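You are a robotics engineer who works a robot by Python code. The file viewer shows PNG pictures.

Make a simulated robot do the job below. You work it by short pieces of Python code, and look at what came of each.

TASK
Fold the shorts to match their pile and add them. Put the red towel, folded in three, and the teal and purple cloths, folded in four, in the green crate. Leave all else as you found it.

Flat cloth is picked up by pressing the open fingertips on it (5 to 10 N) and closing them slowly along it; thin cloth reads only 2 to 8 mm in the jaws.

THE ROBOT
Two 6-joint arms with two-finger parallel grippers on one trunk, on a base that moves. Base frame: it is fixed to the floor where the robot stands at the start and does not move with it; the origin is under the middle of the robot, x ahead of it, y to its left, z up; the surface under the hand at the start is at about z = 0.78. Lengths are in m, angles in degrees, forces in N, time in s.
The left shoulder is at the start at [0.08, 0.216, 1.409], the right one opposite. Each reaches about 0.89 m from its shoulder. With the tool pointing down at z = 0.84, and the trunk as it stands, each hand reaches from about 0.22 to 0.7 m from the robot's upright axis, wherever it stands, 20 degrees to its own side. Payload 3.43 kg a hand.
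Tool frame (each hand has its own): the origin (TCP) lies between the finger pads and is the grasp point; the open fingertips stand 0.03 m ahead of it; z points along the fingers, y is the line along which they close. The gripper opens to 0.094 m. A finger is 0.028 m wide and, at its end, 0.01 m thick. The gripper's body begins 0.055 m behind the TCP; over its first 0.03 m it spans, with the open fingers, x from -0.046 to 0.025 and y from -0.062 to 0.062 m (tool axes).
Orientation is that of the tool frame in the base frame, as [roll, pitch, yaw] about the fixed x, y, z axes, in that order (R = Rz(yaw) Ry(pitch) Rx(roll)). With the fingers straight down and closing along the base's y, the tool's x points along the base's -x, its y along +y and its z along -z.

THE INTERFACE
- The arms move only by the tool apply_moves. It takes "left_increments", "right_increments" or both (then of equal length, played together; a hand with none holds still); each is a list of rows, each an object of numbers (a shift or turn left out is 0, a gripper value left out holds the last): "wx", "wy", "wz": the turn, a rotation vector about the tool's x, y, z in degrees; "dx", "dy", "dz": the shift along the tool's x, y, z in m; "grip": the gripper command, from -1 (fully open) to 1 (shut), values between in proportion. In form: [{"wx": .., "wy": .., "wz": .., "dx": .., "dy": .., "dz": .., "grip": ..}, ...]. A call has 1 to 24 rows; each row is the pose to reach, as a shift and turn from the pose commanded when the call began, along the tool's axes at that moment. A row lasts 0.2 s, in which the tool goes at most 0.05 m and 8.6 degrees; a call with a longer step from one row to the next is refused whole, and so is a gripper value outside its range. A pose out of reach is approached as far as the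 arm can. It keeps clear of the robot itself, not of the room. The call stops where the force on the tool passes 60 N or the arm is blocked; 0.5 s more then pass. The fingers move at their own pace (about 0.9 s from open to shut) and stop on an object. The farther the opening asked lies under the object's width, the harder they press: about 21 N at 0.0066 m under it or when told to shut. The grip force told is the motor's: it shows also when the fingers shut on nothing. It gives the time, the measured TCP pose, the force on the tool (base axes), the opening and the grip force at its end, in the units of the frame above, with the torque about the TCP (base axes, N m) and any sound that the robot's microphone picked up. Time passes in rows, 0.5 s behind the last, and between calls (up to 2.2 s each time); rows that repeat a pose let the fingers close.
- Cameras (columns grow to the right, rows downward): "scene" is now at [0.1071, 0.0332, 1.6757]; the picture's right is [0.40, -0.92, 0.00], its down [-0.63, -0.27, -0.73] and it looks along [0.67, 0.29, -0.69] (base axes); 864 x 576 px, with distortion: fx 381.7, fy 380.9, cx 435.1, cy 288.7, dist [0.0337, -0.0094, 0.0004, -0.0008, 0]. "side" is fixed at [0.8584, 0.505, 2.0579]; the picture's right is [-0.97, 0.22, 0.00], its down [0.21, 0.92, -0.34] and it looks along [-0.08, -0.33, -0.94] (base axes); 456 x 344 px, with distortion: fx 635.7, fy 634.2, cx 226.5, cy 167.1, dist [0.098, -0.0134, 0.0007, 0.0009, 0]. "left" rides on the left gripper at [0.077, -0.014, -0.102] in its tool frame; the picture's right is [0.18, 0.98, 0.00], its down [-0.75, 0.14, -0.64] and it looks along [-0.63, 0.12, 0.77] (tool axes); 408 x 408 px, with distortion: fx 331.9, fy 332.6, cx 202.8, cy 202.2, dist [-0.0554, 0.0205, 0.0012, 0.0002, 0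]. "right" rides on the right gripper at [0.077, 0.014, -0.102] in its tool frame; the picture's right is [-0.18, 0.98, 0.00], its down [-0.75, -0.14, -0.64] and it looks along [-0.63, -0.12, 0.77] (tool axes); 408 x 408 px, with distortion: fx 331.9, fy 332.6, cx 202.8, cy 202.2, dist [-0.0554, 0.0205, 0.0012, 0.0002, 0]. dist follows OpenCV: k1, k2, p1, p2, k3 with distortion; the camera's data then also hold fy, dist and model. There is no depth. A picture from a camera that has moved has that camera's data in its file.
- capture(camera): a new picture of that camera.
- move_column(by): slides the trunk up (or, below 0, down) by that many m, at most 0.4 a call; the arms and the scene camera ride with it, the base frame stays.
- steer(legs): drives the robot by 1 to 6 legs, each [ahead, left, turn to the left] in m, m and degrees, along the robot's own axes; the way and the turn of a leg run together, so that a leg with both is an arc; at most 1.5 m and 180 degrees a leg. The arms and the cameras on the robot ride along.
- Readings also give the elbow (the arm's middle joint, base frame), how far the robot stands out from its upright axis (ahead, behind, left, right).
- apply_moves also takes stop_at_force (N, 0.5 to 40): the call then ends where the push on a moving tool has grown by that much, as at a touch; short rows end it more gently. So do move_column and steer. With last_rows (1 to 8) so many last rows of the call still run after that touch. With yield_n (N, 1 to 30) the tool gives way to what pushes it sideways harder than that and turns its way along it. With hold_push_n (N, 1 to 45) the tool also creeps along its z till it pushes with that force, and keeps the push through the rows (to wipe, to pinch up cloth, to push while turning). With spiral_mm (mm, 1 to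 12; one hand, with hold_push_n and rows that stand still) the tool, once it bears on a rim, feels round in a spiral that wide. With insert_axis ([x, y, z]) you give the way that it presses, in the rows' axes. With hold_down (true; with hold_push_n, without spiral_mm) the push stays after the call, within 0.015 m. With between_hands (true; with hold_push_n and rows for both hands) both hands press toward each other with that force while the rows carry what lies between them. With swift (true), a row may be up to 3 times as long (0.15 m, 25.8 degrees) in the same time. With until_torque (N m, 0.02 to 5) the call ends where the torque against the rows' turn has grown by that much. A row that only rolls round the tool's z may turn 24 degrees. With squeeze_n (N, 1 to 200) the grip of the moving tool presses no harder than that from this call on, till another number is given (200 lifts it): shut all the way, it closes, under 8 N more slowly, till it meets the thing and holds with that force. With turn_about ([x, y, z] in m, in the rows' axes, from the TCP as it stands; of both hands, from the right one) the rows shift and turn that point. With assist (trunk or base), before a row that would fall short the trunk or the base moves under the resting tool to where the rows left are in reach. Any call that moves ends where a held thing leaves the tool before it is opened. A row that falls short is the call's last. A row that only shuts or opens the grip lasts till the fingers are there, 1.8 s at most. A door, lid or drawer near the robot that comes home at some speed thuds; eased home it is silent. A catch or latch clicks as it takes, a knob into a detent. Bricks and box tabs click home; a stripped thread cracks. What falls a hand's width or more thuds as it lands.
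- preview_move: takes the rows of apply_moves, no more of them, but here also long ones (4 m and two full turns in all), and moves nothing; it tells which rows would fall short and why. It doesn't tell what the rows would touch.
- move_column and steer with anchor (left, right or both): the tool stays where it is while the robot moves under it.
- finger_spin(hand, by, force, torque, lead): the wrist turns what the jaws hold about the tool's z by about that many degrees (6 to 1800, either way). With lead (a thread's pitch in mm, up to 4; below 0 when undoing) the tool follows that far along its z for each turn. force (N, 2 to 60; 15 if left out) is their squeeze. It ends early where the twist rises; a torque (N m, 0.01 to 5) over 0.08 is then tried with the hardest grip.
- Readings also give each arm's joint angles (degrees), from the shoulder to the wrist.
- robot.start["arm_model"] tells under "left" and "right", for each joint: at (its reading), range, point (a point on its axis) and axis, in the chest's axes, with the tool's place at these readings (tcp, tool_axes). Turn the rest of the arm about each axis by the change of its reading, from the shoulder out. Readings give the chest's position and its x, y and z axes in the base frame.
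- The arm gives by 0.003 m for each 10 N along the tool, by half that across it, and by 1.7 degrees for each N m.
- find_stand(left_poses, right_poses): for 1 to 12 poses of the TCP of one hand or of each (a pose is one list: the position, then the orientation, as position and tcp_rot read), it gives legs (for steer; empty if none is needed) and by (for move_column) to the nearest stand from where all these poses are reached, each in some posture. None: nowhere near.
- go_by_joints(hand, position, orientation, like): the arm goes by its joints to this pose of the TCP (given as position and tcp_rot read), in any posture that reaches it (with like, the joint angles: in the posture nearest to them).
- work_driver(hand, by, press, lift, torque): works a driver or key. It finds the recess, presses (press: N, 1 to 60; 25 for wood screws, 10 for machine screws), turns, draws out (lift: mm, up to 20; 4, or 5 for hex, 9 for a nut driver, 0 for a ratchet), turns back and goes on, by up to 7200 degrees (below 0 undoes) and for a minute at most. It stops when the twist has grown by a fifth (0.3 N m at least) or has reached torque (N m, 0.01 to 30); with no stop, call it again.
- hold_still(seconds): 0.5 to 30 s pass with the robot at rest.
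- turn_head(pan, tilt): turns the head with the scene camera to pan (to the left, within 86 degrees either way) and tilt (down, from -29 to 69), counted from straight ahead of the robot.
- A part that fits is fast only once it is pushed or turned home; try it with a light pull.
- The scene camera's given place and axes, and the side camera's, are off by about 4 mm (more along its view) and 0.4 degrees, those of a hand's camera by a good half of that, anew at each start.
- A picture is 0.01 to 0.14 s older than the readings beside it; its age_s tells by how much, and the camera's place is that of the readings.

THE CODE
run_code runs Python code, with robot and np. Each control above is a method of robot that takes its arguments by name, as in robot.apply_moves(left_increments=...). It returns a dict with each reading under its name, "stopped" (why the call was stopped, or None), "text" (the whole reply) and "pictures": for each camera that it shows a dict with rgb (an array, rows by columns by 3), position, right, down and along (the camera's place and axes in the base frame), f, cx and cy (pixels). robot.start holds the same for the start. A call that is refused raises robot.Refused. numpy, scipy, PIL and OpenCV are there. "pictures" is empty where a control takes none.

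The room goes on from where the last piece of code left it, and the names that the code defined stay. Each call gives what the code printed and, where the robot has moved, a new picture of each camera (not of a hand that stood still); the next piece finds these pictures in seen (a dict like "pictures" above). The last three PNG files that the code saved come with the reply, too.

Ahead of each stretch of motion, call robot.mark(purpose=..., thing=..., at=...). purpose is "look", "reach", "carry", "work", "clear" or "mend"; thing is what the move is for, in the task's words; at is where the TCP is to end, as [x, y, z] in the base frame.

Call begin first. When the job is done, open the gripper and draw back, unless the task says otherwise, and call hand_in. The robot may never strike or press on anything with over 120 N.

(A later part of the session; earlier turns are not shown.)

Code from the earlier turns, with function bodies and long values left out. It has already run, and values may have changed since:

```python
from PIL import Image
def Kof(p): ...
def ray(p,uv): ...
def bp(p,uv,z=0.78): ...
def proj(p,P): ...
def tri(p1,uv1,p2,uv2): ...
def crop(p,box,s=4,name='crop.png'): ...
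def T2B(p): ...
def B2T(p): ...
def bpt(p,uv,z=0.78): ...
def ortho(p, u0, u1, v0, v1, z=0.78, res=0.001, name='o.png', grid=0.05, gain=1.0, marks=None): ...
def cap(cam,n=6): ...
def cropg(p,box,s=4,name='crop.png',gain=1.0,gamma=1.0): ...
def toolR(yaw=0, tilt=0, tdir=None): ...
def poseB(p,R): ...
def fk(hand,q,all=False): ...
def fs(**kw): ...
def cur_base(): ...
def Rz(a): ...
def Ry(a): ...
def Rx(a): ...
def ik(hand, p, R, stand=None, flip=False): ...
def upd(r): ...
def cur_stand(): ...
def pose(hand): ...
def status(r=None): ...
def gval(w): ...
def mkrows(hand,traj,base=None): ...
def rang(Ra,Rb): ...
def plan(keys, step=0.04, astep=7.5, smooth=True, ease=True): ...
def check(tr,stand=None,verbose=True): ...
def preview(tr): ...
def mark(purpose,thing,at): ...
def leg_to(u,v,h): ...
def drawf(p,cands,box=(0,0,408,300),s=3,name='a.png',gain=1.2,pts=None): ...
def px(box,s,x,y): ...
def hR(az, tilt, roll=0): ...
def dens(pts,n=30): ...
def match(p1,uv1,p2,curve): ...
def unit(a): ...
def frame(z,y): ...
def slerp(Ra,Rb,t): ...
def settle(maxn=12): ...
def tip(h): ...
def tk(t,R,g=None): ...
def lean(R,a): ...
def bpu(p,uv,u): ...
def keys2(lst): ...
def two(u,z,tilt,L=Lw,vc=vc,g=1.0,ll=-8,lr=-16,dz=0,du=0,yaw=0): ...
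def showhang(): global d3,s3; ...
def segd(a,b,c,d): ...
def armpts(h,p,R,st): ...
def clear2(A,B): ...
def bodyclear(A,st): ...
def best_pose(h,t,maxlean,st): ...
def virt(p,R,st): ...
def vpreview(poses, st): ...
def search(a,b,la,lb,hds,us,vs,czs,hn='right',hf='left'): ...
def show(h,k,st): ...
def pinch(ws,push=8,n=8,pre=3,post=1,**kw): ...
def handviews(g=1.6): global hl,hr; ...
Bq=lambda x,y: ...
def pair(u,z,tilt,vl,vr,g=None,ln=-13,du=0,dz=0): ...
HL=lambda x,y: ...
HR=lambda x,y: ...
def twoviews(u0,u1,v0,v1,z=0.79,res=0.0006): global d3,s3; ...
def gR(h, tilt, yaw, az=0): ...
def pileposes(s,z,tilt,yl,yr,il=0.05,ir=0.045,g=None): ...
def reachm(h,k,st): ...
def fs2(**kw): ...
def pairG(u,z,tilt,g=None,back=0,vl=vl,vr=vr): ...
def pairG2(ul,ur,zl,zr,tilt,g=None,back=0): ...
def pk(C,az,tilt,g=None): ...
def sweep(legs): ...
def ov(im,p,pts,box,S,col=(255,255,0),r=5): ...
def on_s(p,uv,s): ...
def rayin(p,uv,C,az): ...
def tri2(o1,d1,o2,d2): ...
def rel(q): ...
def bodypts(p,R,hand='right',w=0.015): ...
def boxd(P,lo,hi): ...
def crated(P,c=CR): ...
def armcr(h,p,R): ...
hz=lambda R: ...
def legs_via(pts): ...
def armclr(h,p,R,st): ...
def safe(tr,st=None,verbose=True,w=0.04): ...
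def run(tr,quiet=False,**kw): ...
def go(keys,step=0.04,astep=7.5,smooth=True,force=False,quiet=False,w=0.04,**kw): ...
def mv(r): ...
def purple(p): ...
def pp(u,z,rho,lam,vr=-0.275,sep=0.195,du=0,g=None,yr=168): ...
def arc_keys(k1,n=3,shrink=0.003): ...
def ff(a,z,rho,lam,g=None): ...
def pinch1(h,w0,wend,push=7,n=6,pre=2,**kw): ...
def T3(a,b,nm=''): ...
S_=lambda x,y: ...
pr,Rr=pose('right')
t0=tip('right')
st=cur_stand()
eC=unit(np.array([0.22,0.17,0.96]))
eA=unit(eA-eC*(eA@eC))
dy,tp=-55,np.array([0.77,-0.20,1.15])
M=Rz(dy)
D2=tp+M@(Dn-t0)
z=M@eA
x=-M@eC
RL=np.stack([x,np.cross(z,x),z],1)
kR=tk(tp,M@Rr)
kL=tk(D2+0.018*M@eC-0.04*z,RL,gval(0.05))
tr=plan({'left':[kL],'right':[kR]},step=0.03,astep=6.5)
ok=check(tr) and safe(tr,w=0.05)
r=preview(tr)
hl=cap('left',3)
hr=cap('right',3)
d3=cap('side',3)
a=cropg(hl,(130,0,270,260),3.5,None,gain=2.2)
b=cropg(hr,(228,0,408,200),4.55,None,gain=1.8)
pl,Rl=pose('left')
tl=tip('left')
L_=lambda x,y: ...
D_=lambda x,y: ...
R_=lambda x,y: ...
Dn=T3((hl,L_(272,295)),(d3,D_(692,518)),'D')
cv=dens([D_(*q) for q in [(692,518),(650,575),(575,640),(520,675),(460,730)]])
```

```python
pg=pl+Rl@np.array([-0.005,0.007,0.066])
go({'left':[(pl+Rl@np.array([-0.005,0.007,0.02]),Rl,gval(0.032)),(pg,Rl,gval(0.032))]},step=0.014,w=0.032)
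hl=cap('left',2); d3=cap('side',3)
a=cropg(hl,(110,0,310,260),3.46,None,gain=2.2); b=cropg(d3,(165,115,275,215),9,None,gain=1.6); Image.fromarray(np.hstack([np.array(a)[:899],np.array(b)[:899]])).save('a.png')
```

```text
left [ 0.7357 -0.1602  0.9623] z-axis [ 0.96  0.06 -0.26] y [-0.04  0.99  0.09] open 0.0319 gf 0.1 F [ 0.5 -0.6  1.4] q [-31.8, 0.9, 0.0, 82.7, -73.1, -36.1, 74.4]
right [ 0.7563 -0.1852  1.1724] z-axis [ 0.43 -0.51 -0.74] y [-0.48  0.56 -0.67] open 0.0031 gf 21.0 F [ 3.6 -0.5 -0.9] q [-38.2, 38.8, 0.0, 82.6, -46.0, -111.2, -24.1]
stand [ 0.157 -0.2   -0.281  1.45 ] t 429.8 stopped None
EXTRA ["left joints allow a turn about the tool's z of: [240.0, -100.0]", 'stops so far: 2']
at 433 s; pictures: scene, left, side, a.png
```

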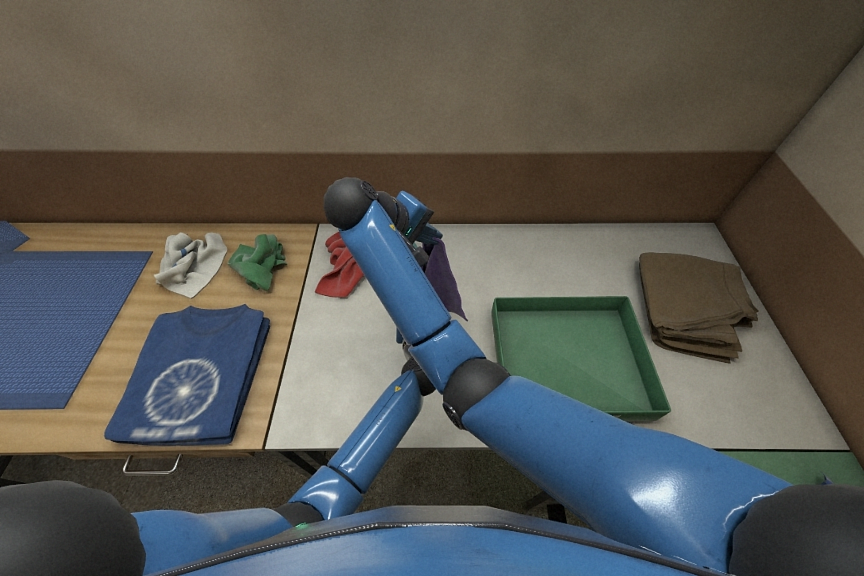

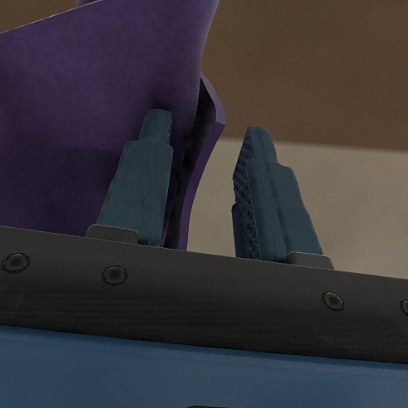

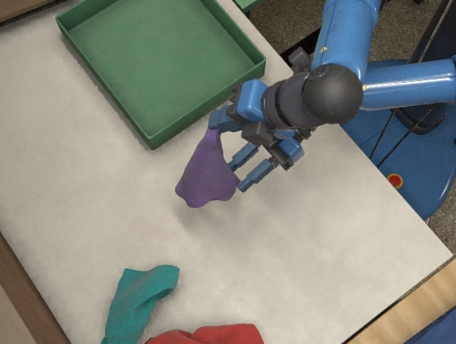

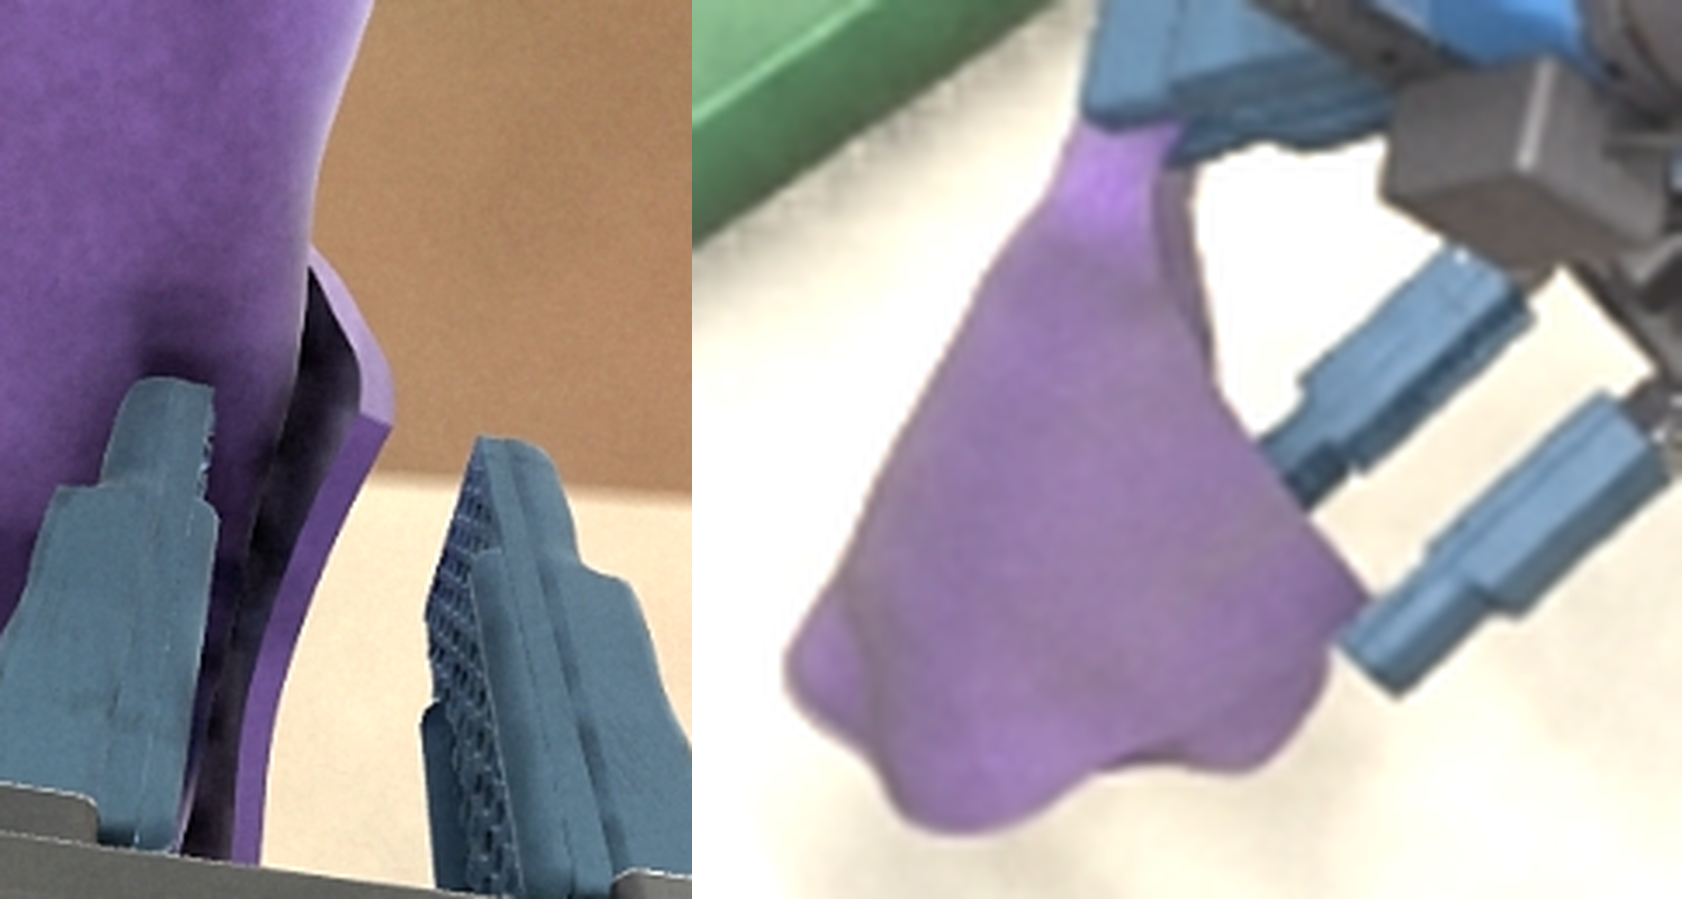

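```python
pl,Rl=pose('left'); tl=tip('left')
Dn=T3((hl,px((110,0,310,260),3.46,375,422)),(d3,D_(1372-692,599)),'D'); q=Rl.T@(Dn-tl)
dz=float(np.clip(0.023+q[2],0,0.016)); dx=float(np.clip(q[0]-0.017,-0.006,0.006)); print(dz,dx)
pg=pl+Rl@np.array([dx,0.003,dz])
tr={'left':[((pl+pg)/2,Rl,None),(pg,Rl,None),(pg,Rl,gval(0.018))]+[(pg,Rl,1.0)]*3}
print(check(tr),safe(tr)); run(tr)
hl=cap('left',2); d3=cap('side',3)
a=cropg(hl,(110,0,310,260),3.46,None,gain=2.2); b=cropg(d3,(165,115,275,215),9,None,gain=1.6); Image.fromarray(np.hstack([np.array(a)[:899],np.array(b)[:899]])).save('a.png'); print(np.linalg.norm(tip('left')-tip('right')))
```

```text
D [ 0.748  -0.1563  0.9398] 0.0027 in left tip frame [ 0.0187  0.0013 -0.0121]
0.010879335919343746 0.0016698785320585045
left rows 6 min margin 65.4 at 0 q [-31.   1.   0.  82. -74. -35.  75.] max dq 1 elbow zmin 1.09
left arm-crate 0.253 arm-table 0.232 body-crate 0.171 finger-crate 0.191 body-table 0.103 umax 0.779
arm-arm 0.206 hand-hand 0.122
True True
left [ 0.7462 -0.1566  0.9575] z-axis [ 0.96  0.06 -0.26] y [-0.04  0.99  0.09] open 0.0029 gf 15.6 F [-0.5 -4.3 -0.1] q [-30.5, 2.2, 0.0, 80.3, -74.1, -34.5, 75.4]
right [ 0.7564 -0.1852  1.1723] z-axis [ 0.43 -0.51 -0.74] y [-0.48  0.56 -0.67] open 0.0031 gf 20.9 F [ 3.7 -0.6 -1. ] q [-38.2, 38.8, 0.0, 82.6, -46.0, -111.2, -24.1]
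stand [ 0.157 -0.2   -0.281  1.45 ] t 435.4 stopped None
EXTRA ['left_mean force: [1.64, -3.97, -0.26]', 'right_mean force: [3.49, 0.89, -0.95]', "left joints allow a turn about the tool's z of: [240.0, -90.0]", 'stops so far: 2']
0.2056057431493354
at 436 s; pictures: scene, left, side, a.png
```

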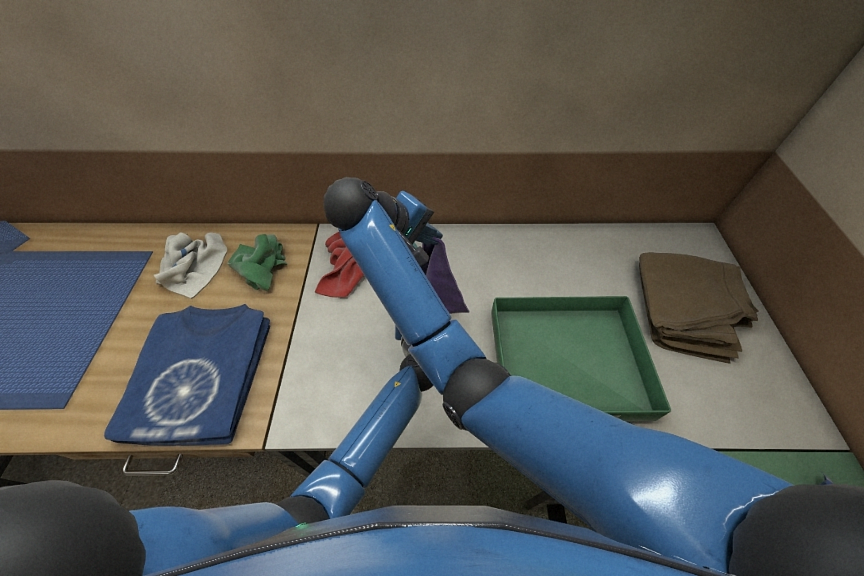

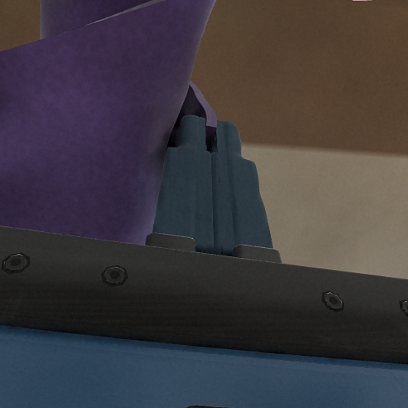

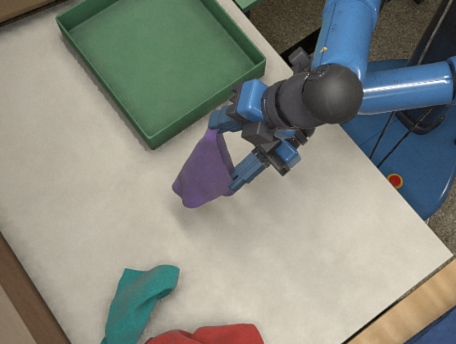

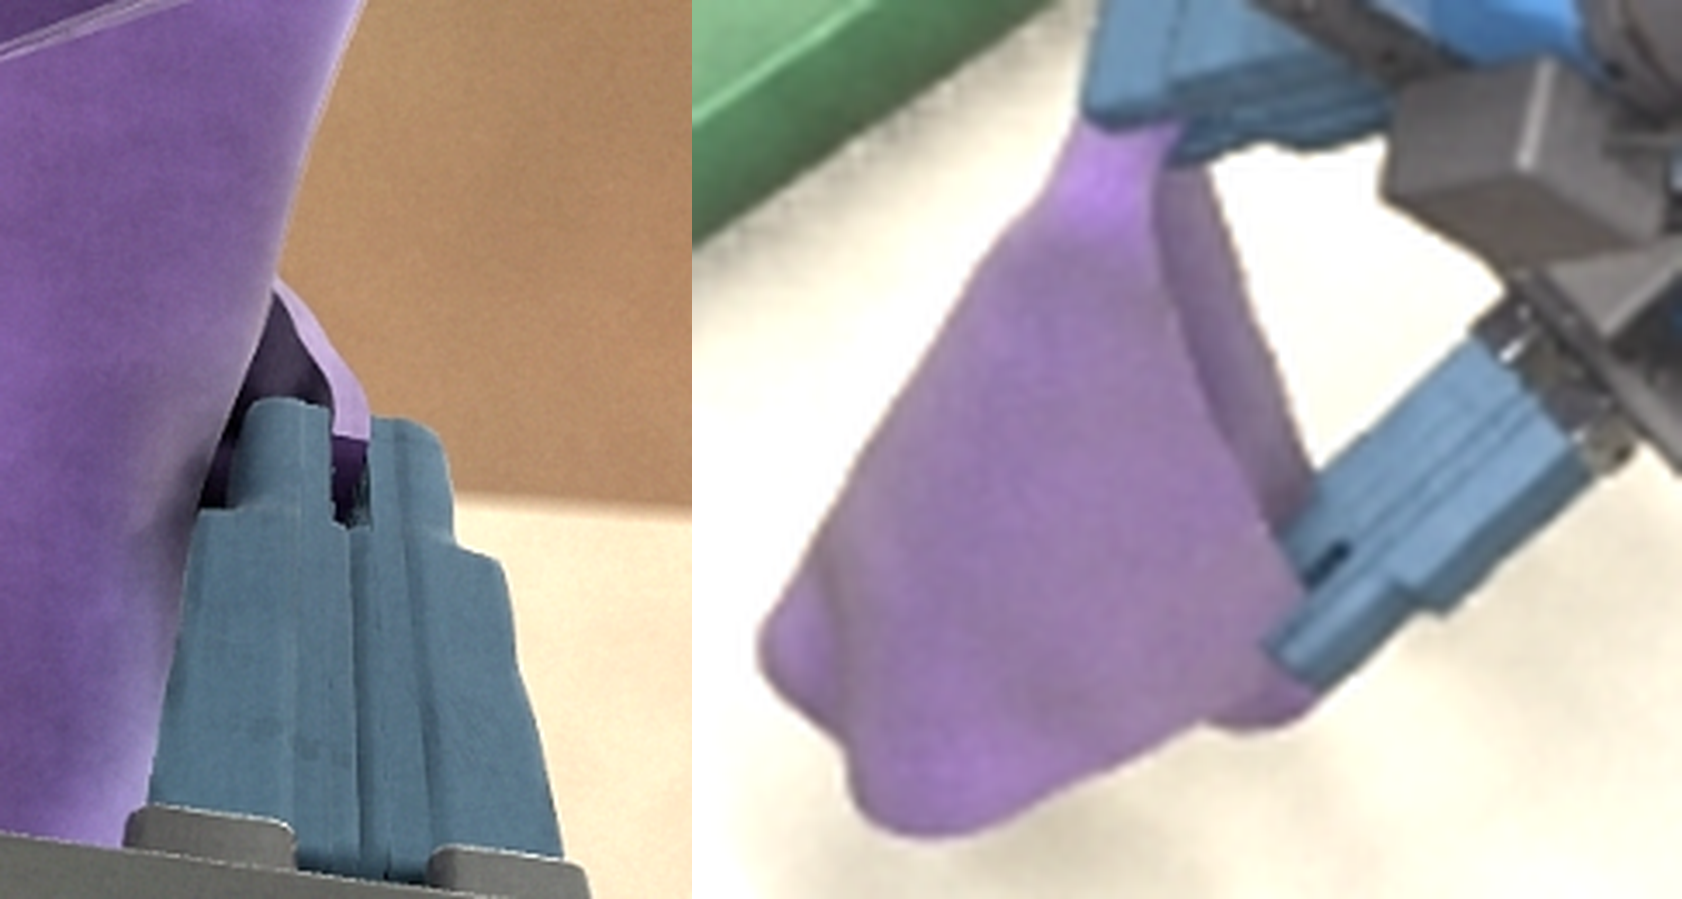

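```python
def ss(v,z,pr_,pl_,ur=0.445,sep=0.214,dv=0.0,g=None,lean_r=28,dzl=0.0,psi=0.0):
    # sideways pair: right hand near (u=ur), left far; pitch>0: fingers lean toward -v
    Mz=Rz(psi); Rr_=Mz@Rx(-pr_)@hR(0,lean_r,0); Rl_=Mz@Rx(-pl_)@toolR(180)
    t=np.array([ur,v,z]); return (tk(t+Mz@np.array([sep,dv,dzl]),Rl_,g),tk(t,Rr_,g))
print(ss(0,1,30,30)[0][1][:,2].round(2),ss(0,1,30,30)[1][1][:,2].round(2))
for SF in [(0.08,0.08,-45,1.42),(0.07,0.05,-45,1.42),(0.05,0.05,-40,1.40)]:
    print(SF,sweep([leg_to(*SF[:3])])[0])
    for v,z,p1,p2 in [(-0.30,1.07,25,38),(-0.31,1.01,25,35),(-0.2,0.975,25,35),(-0.11,0.895,25,30),(-0.17,0.885,10,15),(-0.235,0.793,-5,0)]:
        k=ss(v,z,p1,p2); A_=reachm('left',k[0],SF); B_=reachm('right',k[1],SF)
        print('  ',v,z,show('left',k[0],SF),show('right',k[1],SF),'clr %.2f reach %.3f body %.2f'%(clear2(A_[2],B_[2]),A_[0],bodyclear(B_[2],SF)))
    for az,t in [(0,75),(-20,75),(-20,65)]:
        k=tk([0.45,-0.19,0.782],hR(az,t,90)); print('   grasp',az,t,show('right',k,SF),round(bodyclear(reachm('right',k,SF)[2],SF),2))
```

```text
[ 0.   -0.5  -0.87] [ 0.47 -0.44 -0.76]
(0.08, 0.08, -45, 1.42) [0.091 0.056 0.308 0.325]
   -0.3 1.07 left q[   3.   29.    0.   93.   27.  -94. -129.] m21 right q[-32.  10.   0. 122. -15. -98. -26.] m17 clr 0.23 reach 0.160 body 0.23
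   -0.31 1.01 left q[   1.   28.    0.   84.   25.  -87. -132.] m28 right q[-30.   6.   0. 116. -14. -87. -25.] m28 clr 0.23 reach 0.129 body 0.23
   -0.2 0.975 left q[  12.   16.    0.   97.   29.  -91. -141.] m24 right q[-48.   2.   0. 114. -23. -86.  -8.] m29 clr 0.22 reach 0.174 body 0.20
   -0.11 0.895 left q[  21.    8.    0.   94.   27.  -89. -153.] m19 right q[-62.   2.   0.  99. -30. -79.  10.] m36 clr 0.16 reach 0.165 body 0.17
   -0.17 0.885 left q[   7.   18.    0.   83.   12.  -92. -141.] m23 right q[-44.  -1.   0. 103.  -9. -74.  -3.] m41 clr 0.21 reach 0.124 body 0.21
   -0.235 0.793 left q[  -3.   42.    0.   28.    0.  -69. -132.] m26 right q[-25.   3.   0.  82.  15. -61. -23.] m54 clr 0.23 reach 0.005 body 0.23
   grasp 0 75 right q[-31.  -5.   0.  59. 144. -24. 120.] m20 0.23
   grasp -20 75 right q[ -49.   -4.    0.   58. -127.  -29.   48.] m37 0.2
   grasp -20 65 right q[-47.  -6.   0.  70. -89. -20.   9.] m60 0.2
(0.07, 0.05, -45, 1.42) [0.091 0.074 0.308 0.324]
   -0.3 1.07 left q[   7.   27.    0.   96.   29.  -96. -132.] m19 right q[-37.  11.   0. 122. -18. -99. -23.] m16 clr 0.23 reach 0.171 body 0.22
   -0.31 1.01 left q[   5.   26.    0.   88.   26.  -89. -135.] m26 right q[-35.   6.   0. 115. -17. -88. -21.] m27 clr 0.23 reach 0.140 body 0.22
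   -0.2 0.975 left q[  16.   15.    0.   98.   30.  -93. -144.] m22 right q[-52.   4.   0. 112. -25. -88.  -4.] m27 clr 0.20 reach 0.180 body 0.19
   -0.11 0.895 left q[  25.    8.    0.   95.   28.  -91. -157.] m15 right q[-66.   5.   0.  96. -31. -81.  14.] m34 clr 0.14 reach 0.167 body 0.16
   -0.17 0.885 left q[  11.   17.    0.   85.   12.  -93. -144.] m22 right q[-49.   1.   0. 101. -11. -75.   2.] m40 clr 0.20 reach 0.131 body 0.20
   -0.235 0.793 left q[  -0.   36.    0.   39.    0.  -75. -135.] m37 right q[-30.   3.   0.  82.  13. -60. -17.] m55 clr 0.23 reach 0.017 body 0.23
   grasp 0 75 right q[-38.  -4.   0.  59. 161. -21. 106.] m3 0.22
   grasp -20 75 right q[ -55.   -1.    0.   56. -119.  -34.   43.] m45 0.19
   grasp -20 65 right q[-54.  -4.   0.  68. -87. -26.   9.] m53 0.19
(0.05, 0.05, -40, 1.4) [0.091 0.092 0.308 0.324]
   -0.3 1.07 left q[   2.   33.    0.   89.   29.  -96. -132.] m19 right q[ -33.   13.    0.  123.  -19. -103.  -23.] m12 clr 0.23 reach 0.144 body 0.23
   -0.31 1.01 left q[   0.   32.    0.   81.   26.  -89. -135.] m26 right q[-31.   8.   0. 117. -17. -92. -21.] m23 clr 0.23 reach 0.116 body 0.23
   -0.2 0.975 left q[  11.   21.    0.   93.   30.  -94. -143.] m21 right q[-48.   5.   0. 114. -26. -91.  -5.] m24 clr 0.21 reach 0.160 body 0.20
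   -0.11 0.895 left q[  19.   14.    0.   91.   28.  -92. -155.] m17 right q[-62.   6.   0.  98. -32. -84.  13.] m31 clr 0.15 reach 0.151 body 0.17
   -0.17 0.885 left q[   6.   23.    0.   80.   12.  -94. -145.] m21 right q[-45.   2.   0. 104. -11. -78.   2.] m37 clr 0.20 reach 0.113 body 0.21
   -0.235 0.793 left q[  -4.   47.    0.   21.    0.  -68. -136.] m19 right q[-27.   3.   0.  87.  12. -63. -15.] m52 clr 0.23 reach 0.001 body 0.23
   grasp 0 75 right q[-35.  -6.   0.  66. 161. -16. 107.] m3 0.22
   grasp -20 75 right q[ -52.   -4.    0.   63. -111.  -33.   34.] m53 0.2
   grasp -20 65 right q[-50.  -6.   0.  73. -78. -28.   1.] m57 0.2
at 436 s; pictures: none, as the robot has not moved
```

```python
SF=(0.07,0.10,-47,1.39); print(sweep([leg_to(*SF[:3])]))
for v,z,p1,p2 in [(-0.27,1.07,36,40),(-0.29,1.01,28,35),(-0.09,0.895,15,28),(-0.215,0.793,-5,0)]:
    k=ss(v,z,p1,p2,lean_r=22); print(show('left',k[0],SF),show('right',k[1],SF),round(reachm('left',k[0],SF)[0],3))
    print(vpreview({'left':[k[0]],'right':[k[1]]},SF)[:200])
st=cur_stand(); SFh=(*SF[:3],st[3])
k=ss(-0.27,1.13,36,40,lean_r=22,sep=0.208); k1=tuple((*virt(a[0],a[1],SFh),None) for a in k)
print([ (a[0]+a[1][:,2]*0.03).round(3) for a in k1])
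tr=plan(keys2(arc_keys(k1,4,0.008)),step=0.03,astep=7); print(check(tr),safe(tr,w=0.005)); r=preview(tr)
print([round(np.linalg.norm(a[0]+a[1][:,2]*0.03-b[0]-b[1][:,2]*0.03),3) for a,b in zip(tr['left'],tr['right'])])
```

```text
(array([0.092, 0.064, 0.309, 0.325]), array([  0.07,   0.1 , -47.  ]))
left q[   8.   29.    0.   97.   30.  -97. -129.] m18 right q[ -42.   16.    0.  118.  -31. -102.  -28.] m13 0.177
every row is in reach
left q[   5.   29.    0.   87.   25.  -91. -131.] m24 right q[-35.  13.   0. 113. -21. -96. -25.] m19 0.14
every row is in reach
left q[  23.   10.    0.   98.   25.  -95. -151.] m20 right q[-57.   8.   0. 102. -18. -89.   5.] m26 0.18
right hand would fall short: row 1 (row 1: the arm would meet the robot's body; short by 0.007 m and 1.0 degrees; no clear posture reaches the last pose from here; it does with the base -0.071 m ahead
left q[   0.   37.    0.   43.    0.  -80. -133.] m35 right q[-29.   9.   0.  83.  12. -72. -19.] m43 0.023
every row is in reach
[array([ 0.826, -0.029,  1.13 ]), array([ 0.684, -0.18 ,  1.13 ])]
left rows 18 min margin 17.5 at 17 q [   7.   28.    0.   98.   30.  -97. -128.] max dq 35 elbow zmin 1.09
right rows 18 min margin 3.9 at 0 q [ -38.   38.    0.   84.  -46. -111.  -24.] max dq 3 elbow zmin 1.11
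left arm-crate 0.264 arm-table 0.232 body-crate 0.178 finger-crate 0.214 body-table 0.103 umax 0.844
right arm-crate 0.323 arm-table 0.355 body-crate 0.345 finger-crate 0.325 body-table 0.370 umax 0.794
arm-arm 0.188 hand-hand 0.088
True True
every row is in reach
[np.float64(0.205), np.float64(0.203), np.float64(0.201), np.float64(0.199), np.float64(0.198), np.float64(0.198), np.float64(0.198), np.float64(0.199), np.float64(0.199), np.float64(0.198), np.float64(0.198), np.float64(0.199), np.float64(0.199), np.float64(0.2), np.float64(0.202), np.float64(0.204), np.float64(0.207), np.float64(0.208)]
at 436 s; pictures: scene, side
```

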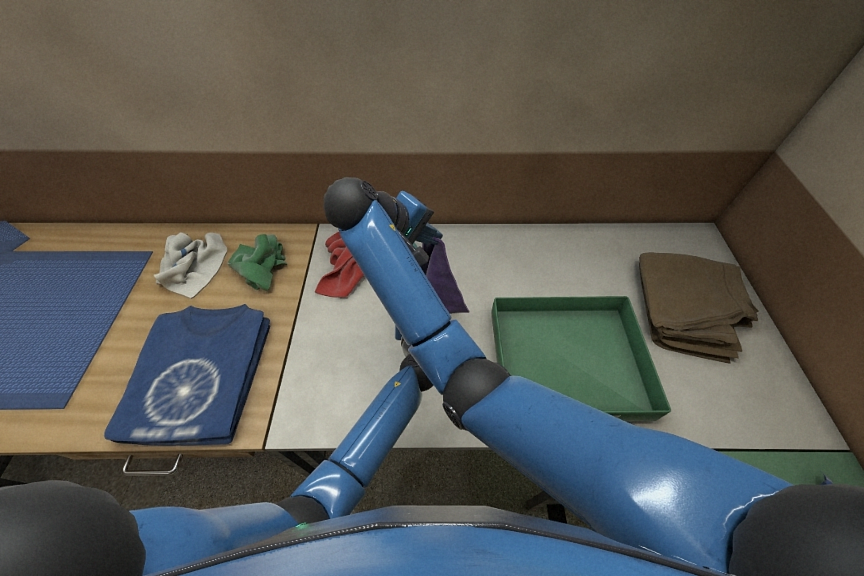

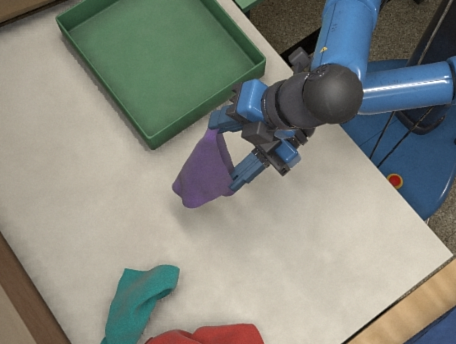

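```python
import io,contextlib
for SF in [(0.05,0.12,-47,1.38),(0.05,0.14,-52,1.37),(0.07,0.16,-52,1.37),(0.03,0.10,-42,1.37),(0.06,0.15,-45,1.37)]:
    res=[]
    for v,z,p1,p2 in [(-0.29,1.01,28,35),(-0.085,0.895,12,28),(-0.215,0.793,-5,0)]:
        k=ss(v,z,p1,p2,lean_r=22); t=vpreview({'left':[k[0]],'right':[k[1]]},SF)
        res.append(('ok' if 'short' not in t else t[:75], round(reachm('left',k[0],SF)[0],3), ik('right',k[1][0],k[1][1],SF)[0][:2].round(0).tolist()))
    print(SF,sweep([leg_to(*SF[:3])])[0][:2],res)
```

```text
(0.05, 0.12, -47, 1.38) [0.092 0.087] [('ok', np.float64(0.116), [-33.0, 17.0]), ('ok', np.float64(0.165), [-53.0, 10.0]), ('ok', np.float64(0.004), [-27.0, 13.0])]
(0.05, 0.14, -52, 1.37) [0.093 0.083] [('ok', np.float64(0.123), [-35.0, 22.0]), ('ok', np.float64(0.176), [-54.0, 13.0]), ('ok', np.float64(0.013), [-29.0, 17.0])]
(0.07, 0.16, -52, 1.37) [0.093 0.07 ] [('ok', np.float64(0.124), [-32.0, 20.0]), ('ok', np.float64(0.183), [-51.0, 10.0]), ('ok', np.float64(0.011), [-26.0, 16.0])]
(0.03, 0.1, -42, 1.37) [0.092 0.108] [('ok', np.float64(0.1), [-32.0, 18.0]), ('ok', np.float64(0.149), [-52.0, 12.0]), ('left hand would fall short: row 1 (row 1: the arm is stretched; short by 0.', np.float64(-0.007), [-26.0, 12.0])]
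(0.06, 0.15, -45, 1.37) [0.093 0.076] [('ok', np.float64(0.099), [-27.0, 17.0]), ('ok', np.float64(0.161), [-48.0, 8.0]), ('left hand would fall short: row 1 (row 1: the arm is stretched; short by 0.', np.float64(-0.011), [-21.0, 12.0])]
at 436 s; pictures: scene, side
```

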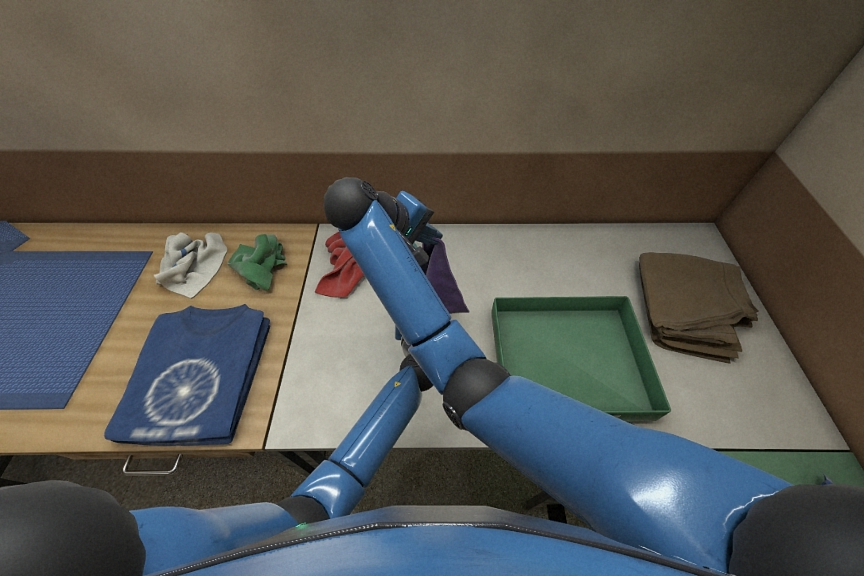

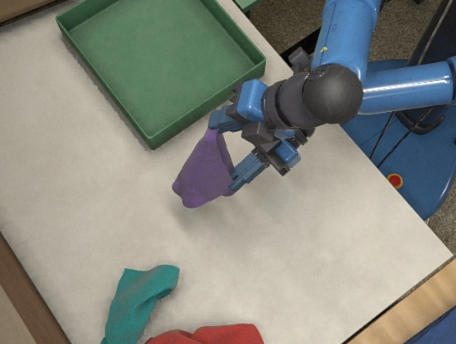

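```python
SF=(0.07,0.15,-53,1.36)
mark('work','purple cloth, fold in half at the table edge',[0.445,-0.215,0.82])
k=ss(-0.27,1.05,38,42,lean_r=22,sep=0.209); print(show('left',k[0],SF),show('right',k[1],SF)); k1=tuple((*virt(a[0],a[1],SF),None) for a in k)
tr=plan(keys2(arc_keys(k1,4,0.008)),step=0.03,astep=7); ok=check(tr) and safe(tr,w=0.005); r=preview(tr)
legs=[leg_to(*SF[:3])]; print(legs,sweep(legs))
if ok and 'short' not in r['text']:
    run(tr); mv(robot.steer(legs=legs)); status(mv(robot.move_column(by=SF[3]-cur_stand()[3])))
```

```text
left q[  11.   30.    0.   97.   30.  -95. -127.] m20 right q[-40.  21.   0. 112. -29. -98. -33.] m17
left rows 17 min margin 20.3 at 16 q [  11.   30.    0.   97.   30.  -95. -127.] max dq 33 elbow zmin 1.09
right rows 17 min margin 4.1 at 0 q [ -38.   38.    0.   84.  -45. -111.  -24.] max dq 2 elbow zmin 1.12
left arm-crate 0.266 arm-table 0.233 body-crate 0.180 finger-crate 0.216 body-table 0.104 umax 0.861
right arm-crate 0.324 arm-table 0.359 body-crate 0.356 finger-crate 0.336 body-table 0.376 umax 0.795
arm-arm 0.190 hand-hand 0.088
every row is in reach
[[-0.24341758236742939, 0.2832590773857399, -52.71854275808559]] (array([0.093, 0.064, 0.309, 0.326]), array([  0.07,   0.15, -53.  ]))
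left [0.8283 0.0219 1.1631] z-axis [ 0.53 -0.4  -0.74] y [ 0.59 -0.45  0.67] open 0.0029 gf 15.4 F [ 0.2 -3.6 -0.2] q [10.8, 29.9, 0.0, 97.1, 29.7, -95.0, -126.5]
right [ 0.6985 -0.1532  1.1615] z-axis [ 0.68 -0.05 -0.73] y [-0.63  0.48 -0.62] open 0.0031 gf 21.1 F [ 2.3  0.9 -2.3] q [-40.5, 20.9, 0.0, 111.6, -29.0, -97.8, -33.0]
stand [ 0.157 -0.2   -0.281  1.45 ] t 440.4 stopped None
EXTRA ["left joints allow a turn about the tool's z of: [40.0, -290.0]", "right joints allow a turn about the tool's z of: [200.0, -140.0]", 'stops so far: 2']
left [ 0.649  -0.2472  1.0738] z-axis [ 0.01 -0.67 -0.74] y [ 0.01 -0.74  0.67] open 0.0029 gf 15.0 F [-0.8 -2.1 -1.3] q [10.8, 29.9, 0.0, 97.1, 29.7, -95.0, -126.4]
right [ 0.4313 -0.2524  1.0722] z-axis [ 0.38 -0.57 -0.73] y [-0.01  0.79 -0.62] open 0.0031 gf 21.2 F [ 0.6 -2.7 -1.5] q [-40.5, 21.0, 0.0, 111.5, -28.9, -97.8, -33.1]
stand [  0.062   0.147 -52.469   1.36 ] t 446.2 stopped None
EXTRA ['stops so far: 2']
at 447 s; pictures: scene, right, left, side
```

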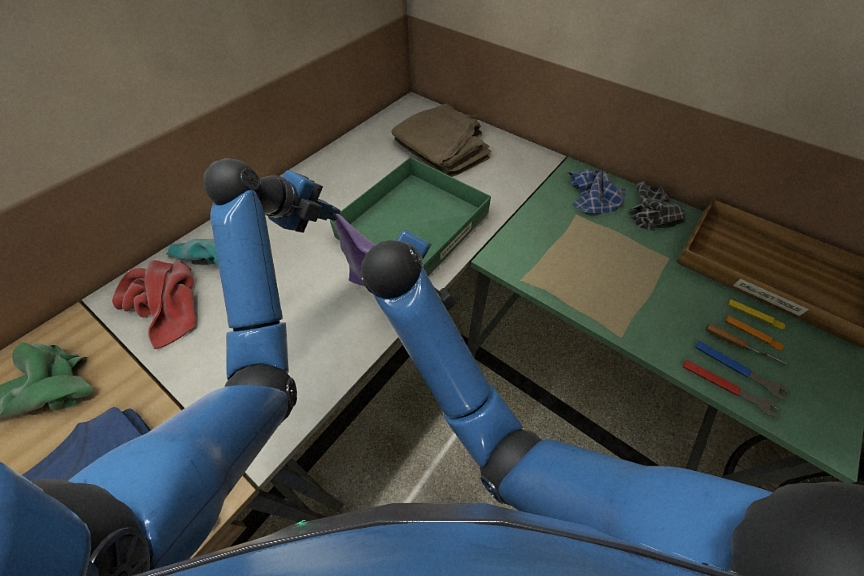

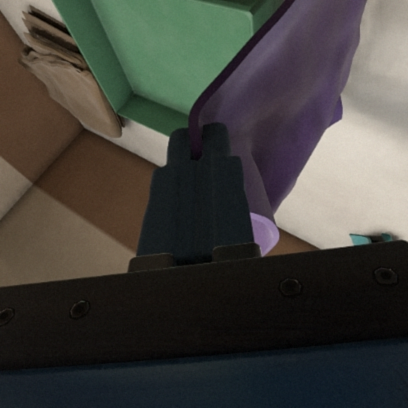

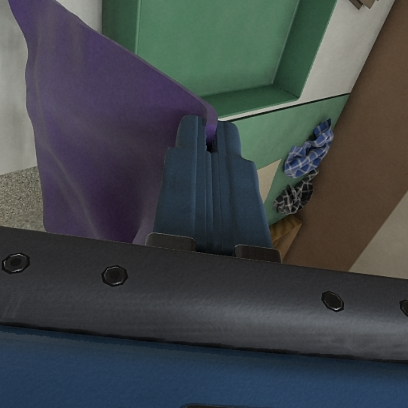

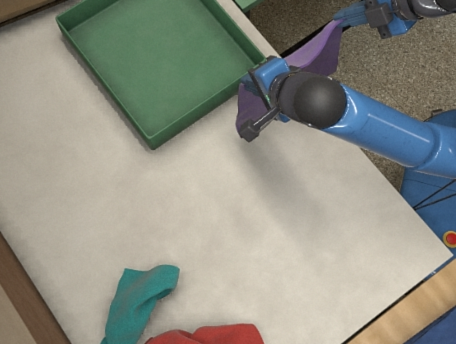

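```python
s3=cap('scene',4); d3=cap('side',3); hl=cap('left',2); hr=cap('right',2)
bs=(315,195,405,300); bd=(220,10,360,160); a=cropg(s3,bs,7.14,None,gain=2); b=cropg(d3,bd,5,None,gain=1.5); Image.fromarray(np.hstack([np.array(a)[:749],np.array(b)[:749]])).save('a.png')
a=cropg(hl,(0,0,300,280),2.4,None,gain=1.6); b=cropg(hr,(130,0,408,280),2.4,None,gain=2); Image.fromarray(np.hstack([np.array(a),np.array(b)])).save('h.png')
```

```text
at 447 s; pictures: a.png, h.png
```

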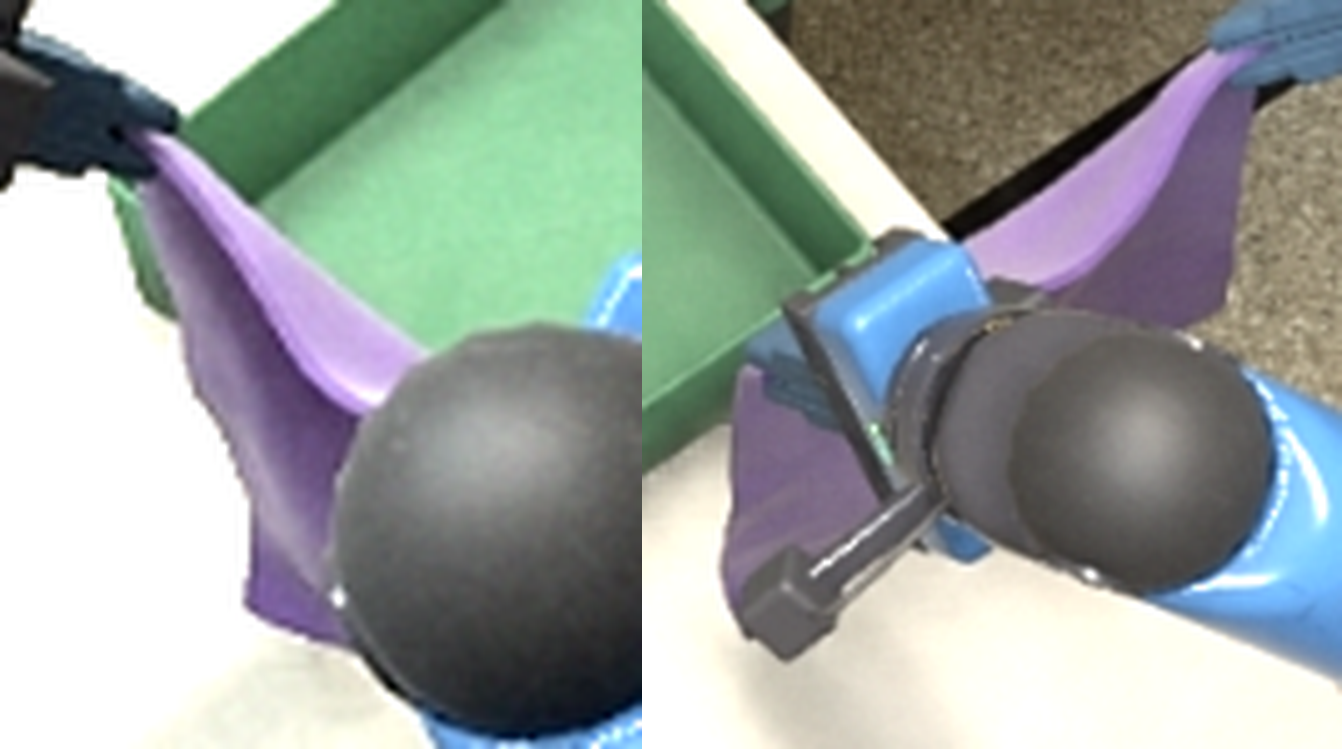

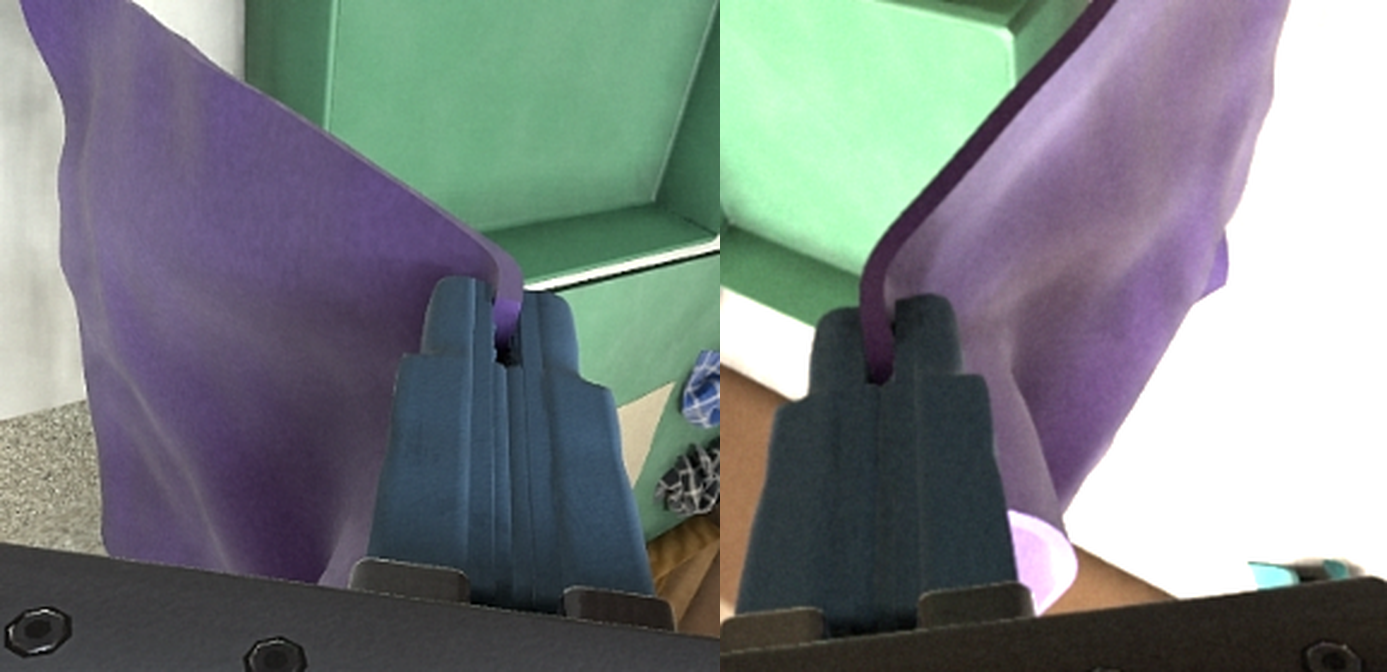

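```python
status()
```

```text
left [ 0.649  -0.2472  1.0738] z-axis [ 0.01 -0.67 -0.74] y [ 0.01 -0.74  0.67] open 0.0029 gf 15.0 F [-0.8 -2.1 -1.3] q [10.8, 29.9, 0.0, 97.1, 29.7, -95.0, -126.4]
right [ 0.4313 -0.2524  1.0722] z-axis [ 0.38 -0.57 -0.73] y [-0.01  0.79 -0.62] open 0.0031 gf 21.2 F [ 0.6 -2.7 -1.5] q [-40.5, 21.0, 0.0, 111.5, -28.9, -97.8, -33.1]
stand [  0.062   0.147 -52.469   1.36 ] t 446.2 stopped None
EXTRA ['stops so far: 2']
at 447 s; pictures: none, as the robot has not moved
```

```python
s=cap('scene',4); d=cap('side',4)
Image.fromarray(s['rgb'].astype(np.uint8)).resize((1296,864)).save('a.png')
Image.fromarray(d['rgb'].astype(np.uint8)).resize((912,688)).save('b.png')
handviews(1.5)
print(tip('left'),tip('right'))
```

```text
[ 0.64932922 -0.26731748  1.05150569] [ 0.44254535 -0.26947941  1.05025506]
at 447 s; pictures: a.png, b.png, h.png
```

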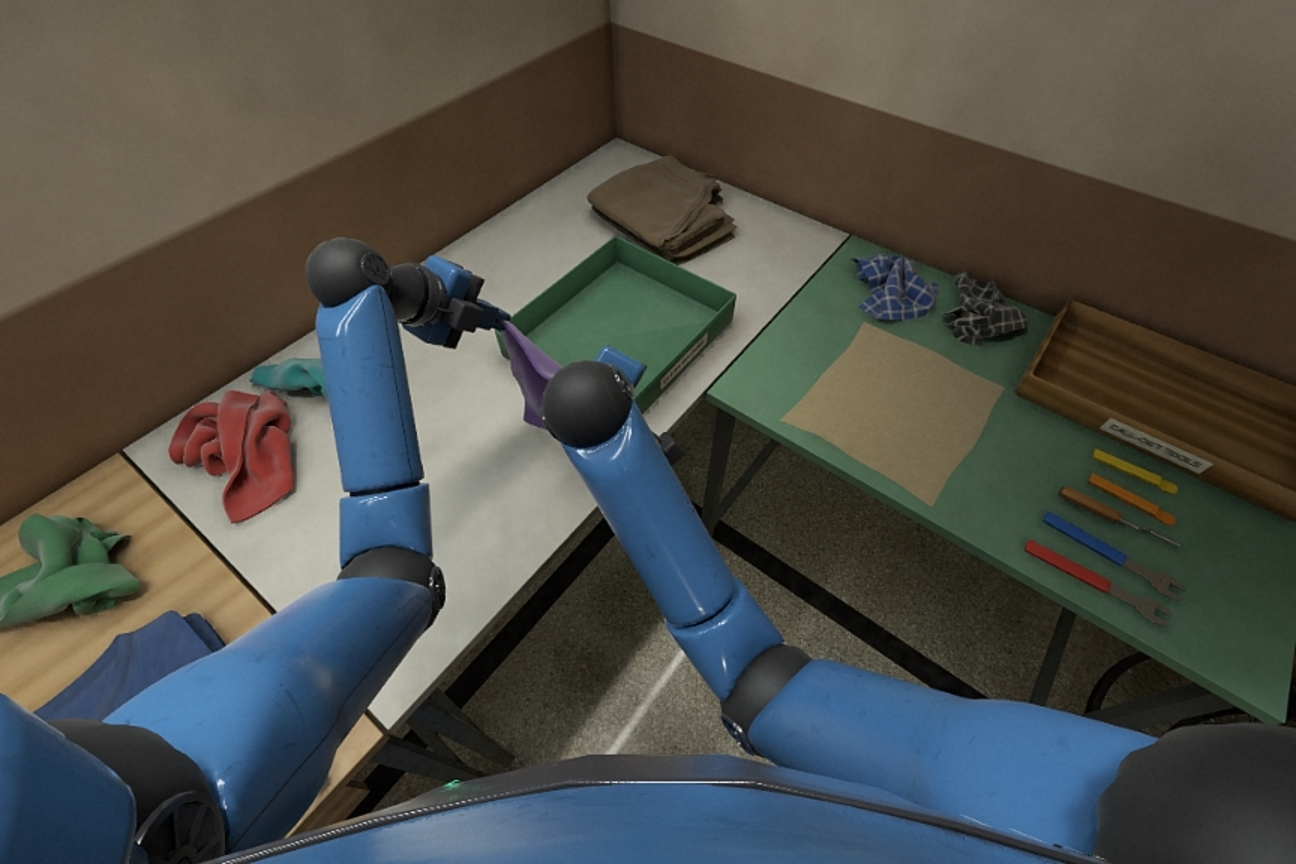

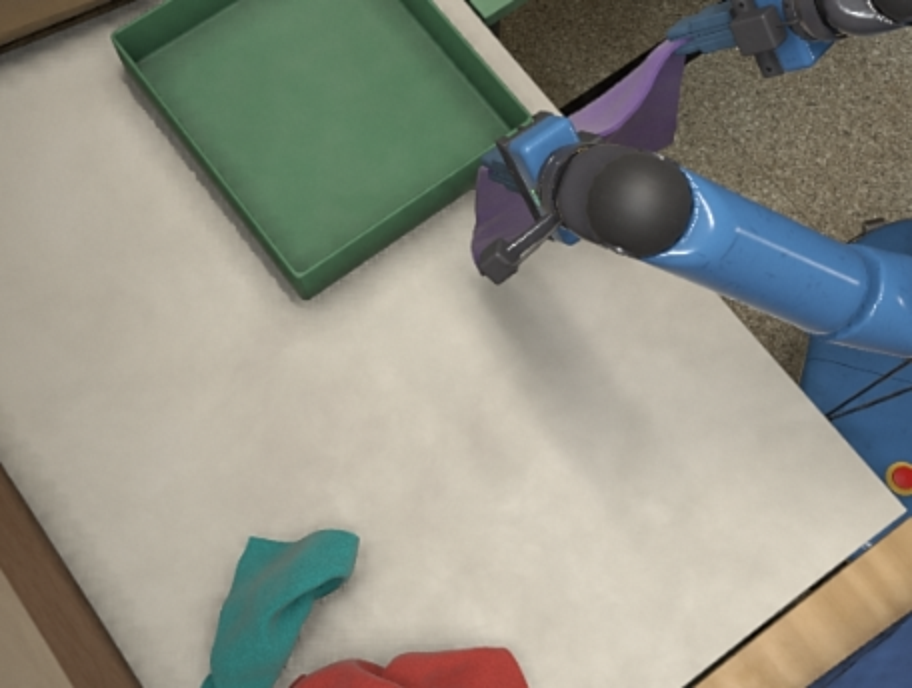

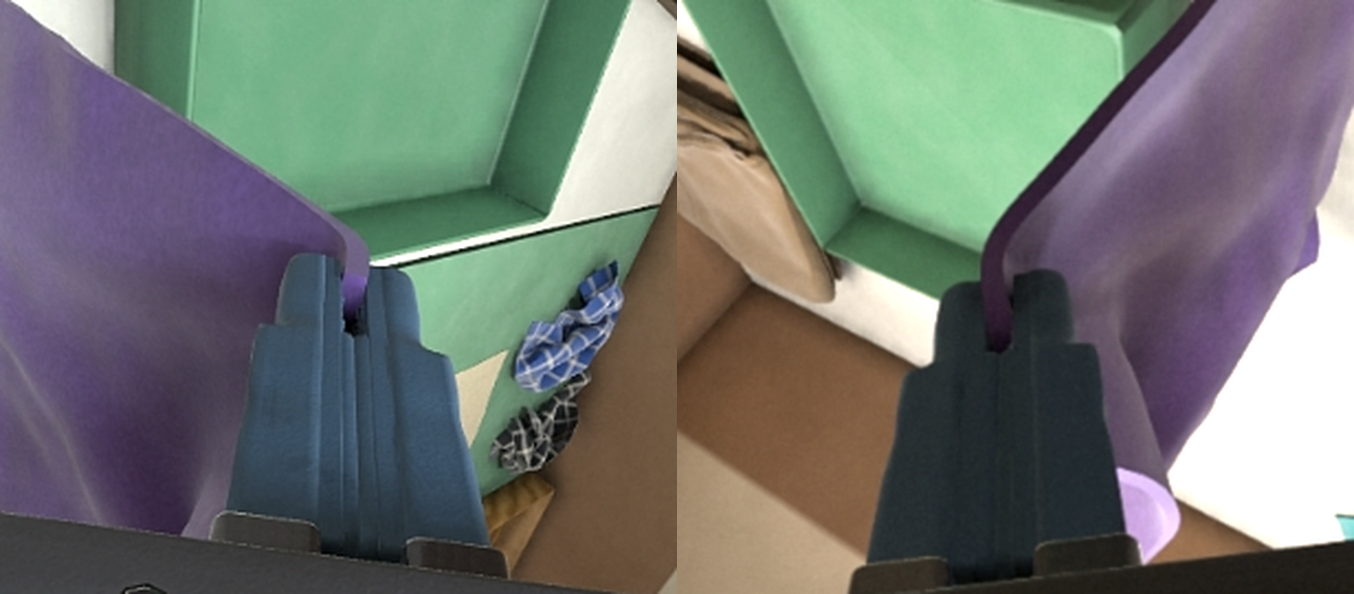

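```python
K=[ss(-0.292,1.036,33,39,lean_r=22,sep=0.211),ss(-0.288,1.016,28,35,lean_r=22,sep=0.212),ss(-0.25,1.0,24,33,lean_r=22,sep=0.212),ss(-0.185,0.975,18,30,lean_r=22,sep=0.212),ss(-0.13,0.94,14,28,lean_r=22,sep=0.212),ss(-0.085,0.895,12,28,lean_r=22,sep=0.212)]
tr=plan(keys2(K),0.022)
check(tr); print(safe(tr,w=0.004))
st=cur_stand()
for k in K: print([ (round(reachm(h,kk,st)[0],3),round(reachm(h,kk,st)[1],1), round(bodyclear(reachm(h,kk,st)[2],st),3)) for h,kk in zip(['left','right'],k)])
print(preview(tr))
```

```text
left rows 13 min margin 12.9 at 8 q [  19.   19.    0.  101.   24. -102. -138.] max dq 5 elbow zmin 1.01
right rows 13 min margin 14.6 at 6 q [ -43.   17.    0.  109.  -13. -100.  -19.] max dq 5 elbow zmin 1.01
left arm-crate 0.417 arm-table 0.247 body-crate 0.266 finger-crate 0.181 body-table 0.161 umax 0.754
right arm-crate 0.431 arm-table 0.345 body-crate 0.282 finger-crate 0.197 body-table 0.196 umax 0.458
arm-arm 0.194 hand-hand 0.152
True
[(np.float64(0.146), np.float64(22.1), np.float64(0.397)), (np.float64(0.225), np.float64(17.7), np.float64(0.247))]
[(np.float64(0.136), np.float64(21.2), np.float64(0.397)), (np.float64(0.218), np.float64(17.5), np.float64(0.25))]
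[(np.float64(0.153), np.float64(18.1), np.float64(0.385)), (np.float64(0.222), np.float64(15.9), np.float64(0.238))]
[(np.float64(0.18), np.float64(13.6), np.float64(0.365)), (np.float64(0.224), np.float64(14.7), np.float64(0.219))]
[(np.float64(0.192), np.float64(13.0), np.float64(0.343)), (np.float64(0.216), np.float64(17.5), np.float64(0.204))]
[(np.float64(0.19), np.float64(16.7), np.float64(0.321)), (np.float64(0.195), np.float64(23.5), np.float64(0.193))]
every row is in reach
{'stopped': None, 'text': 'every row is in reach', 'every row is in reach': '', 'pictures': {}}
at 447 s; pictures: scene, side
```

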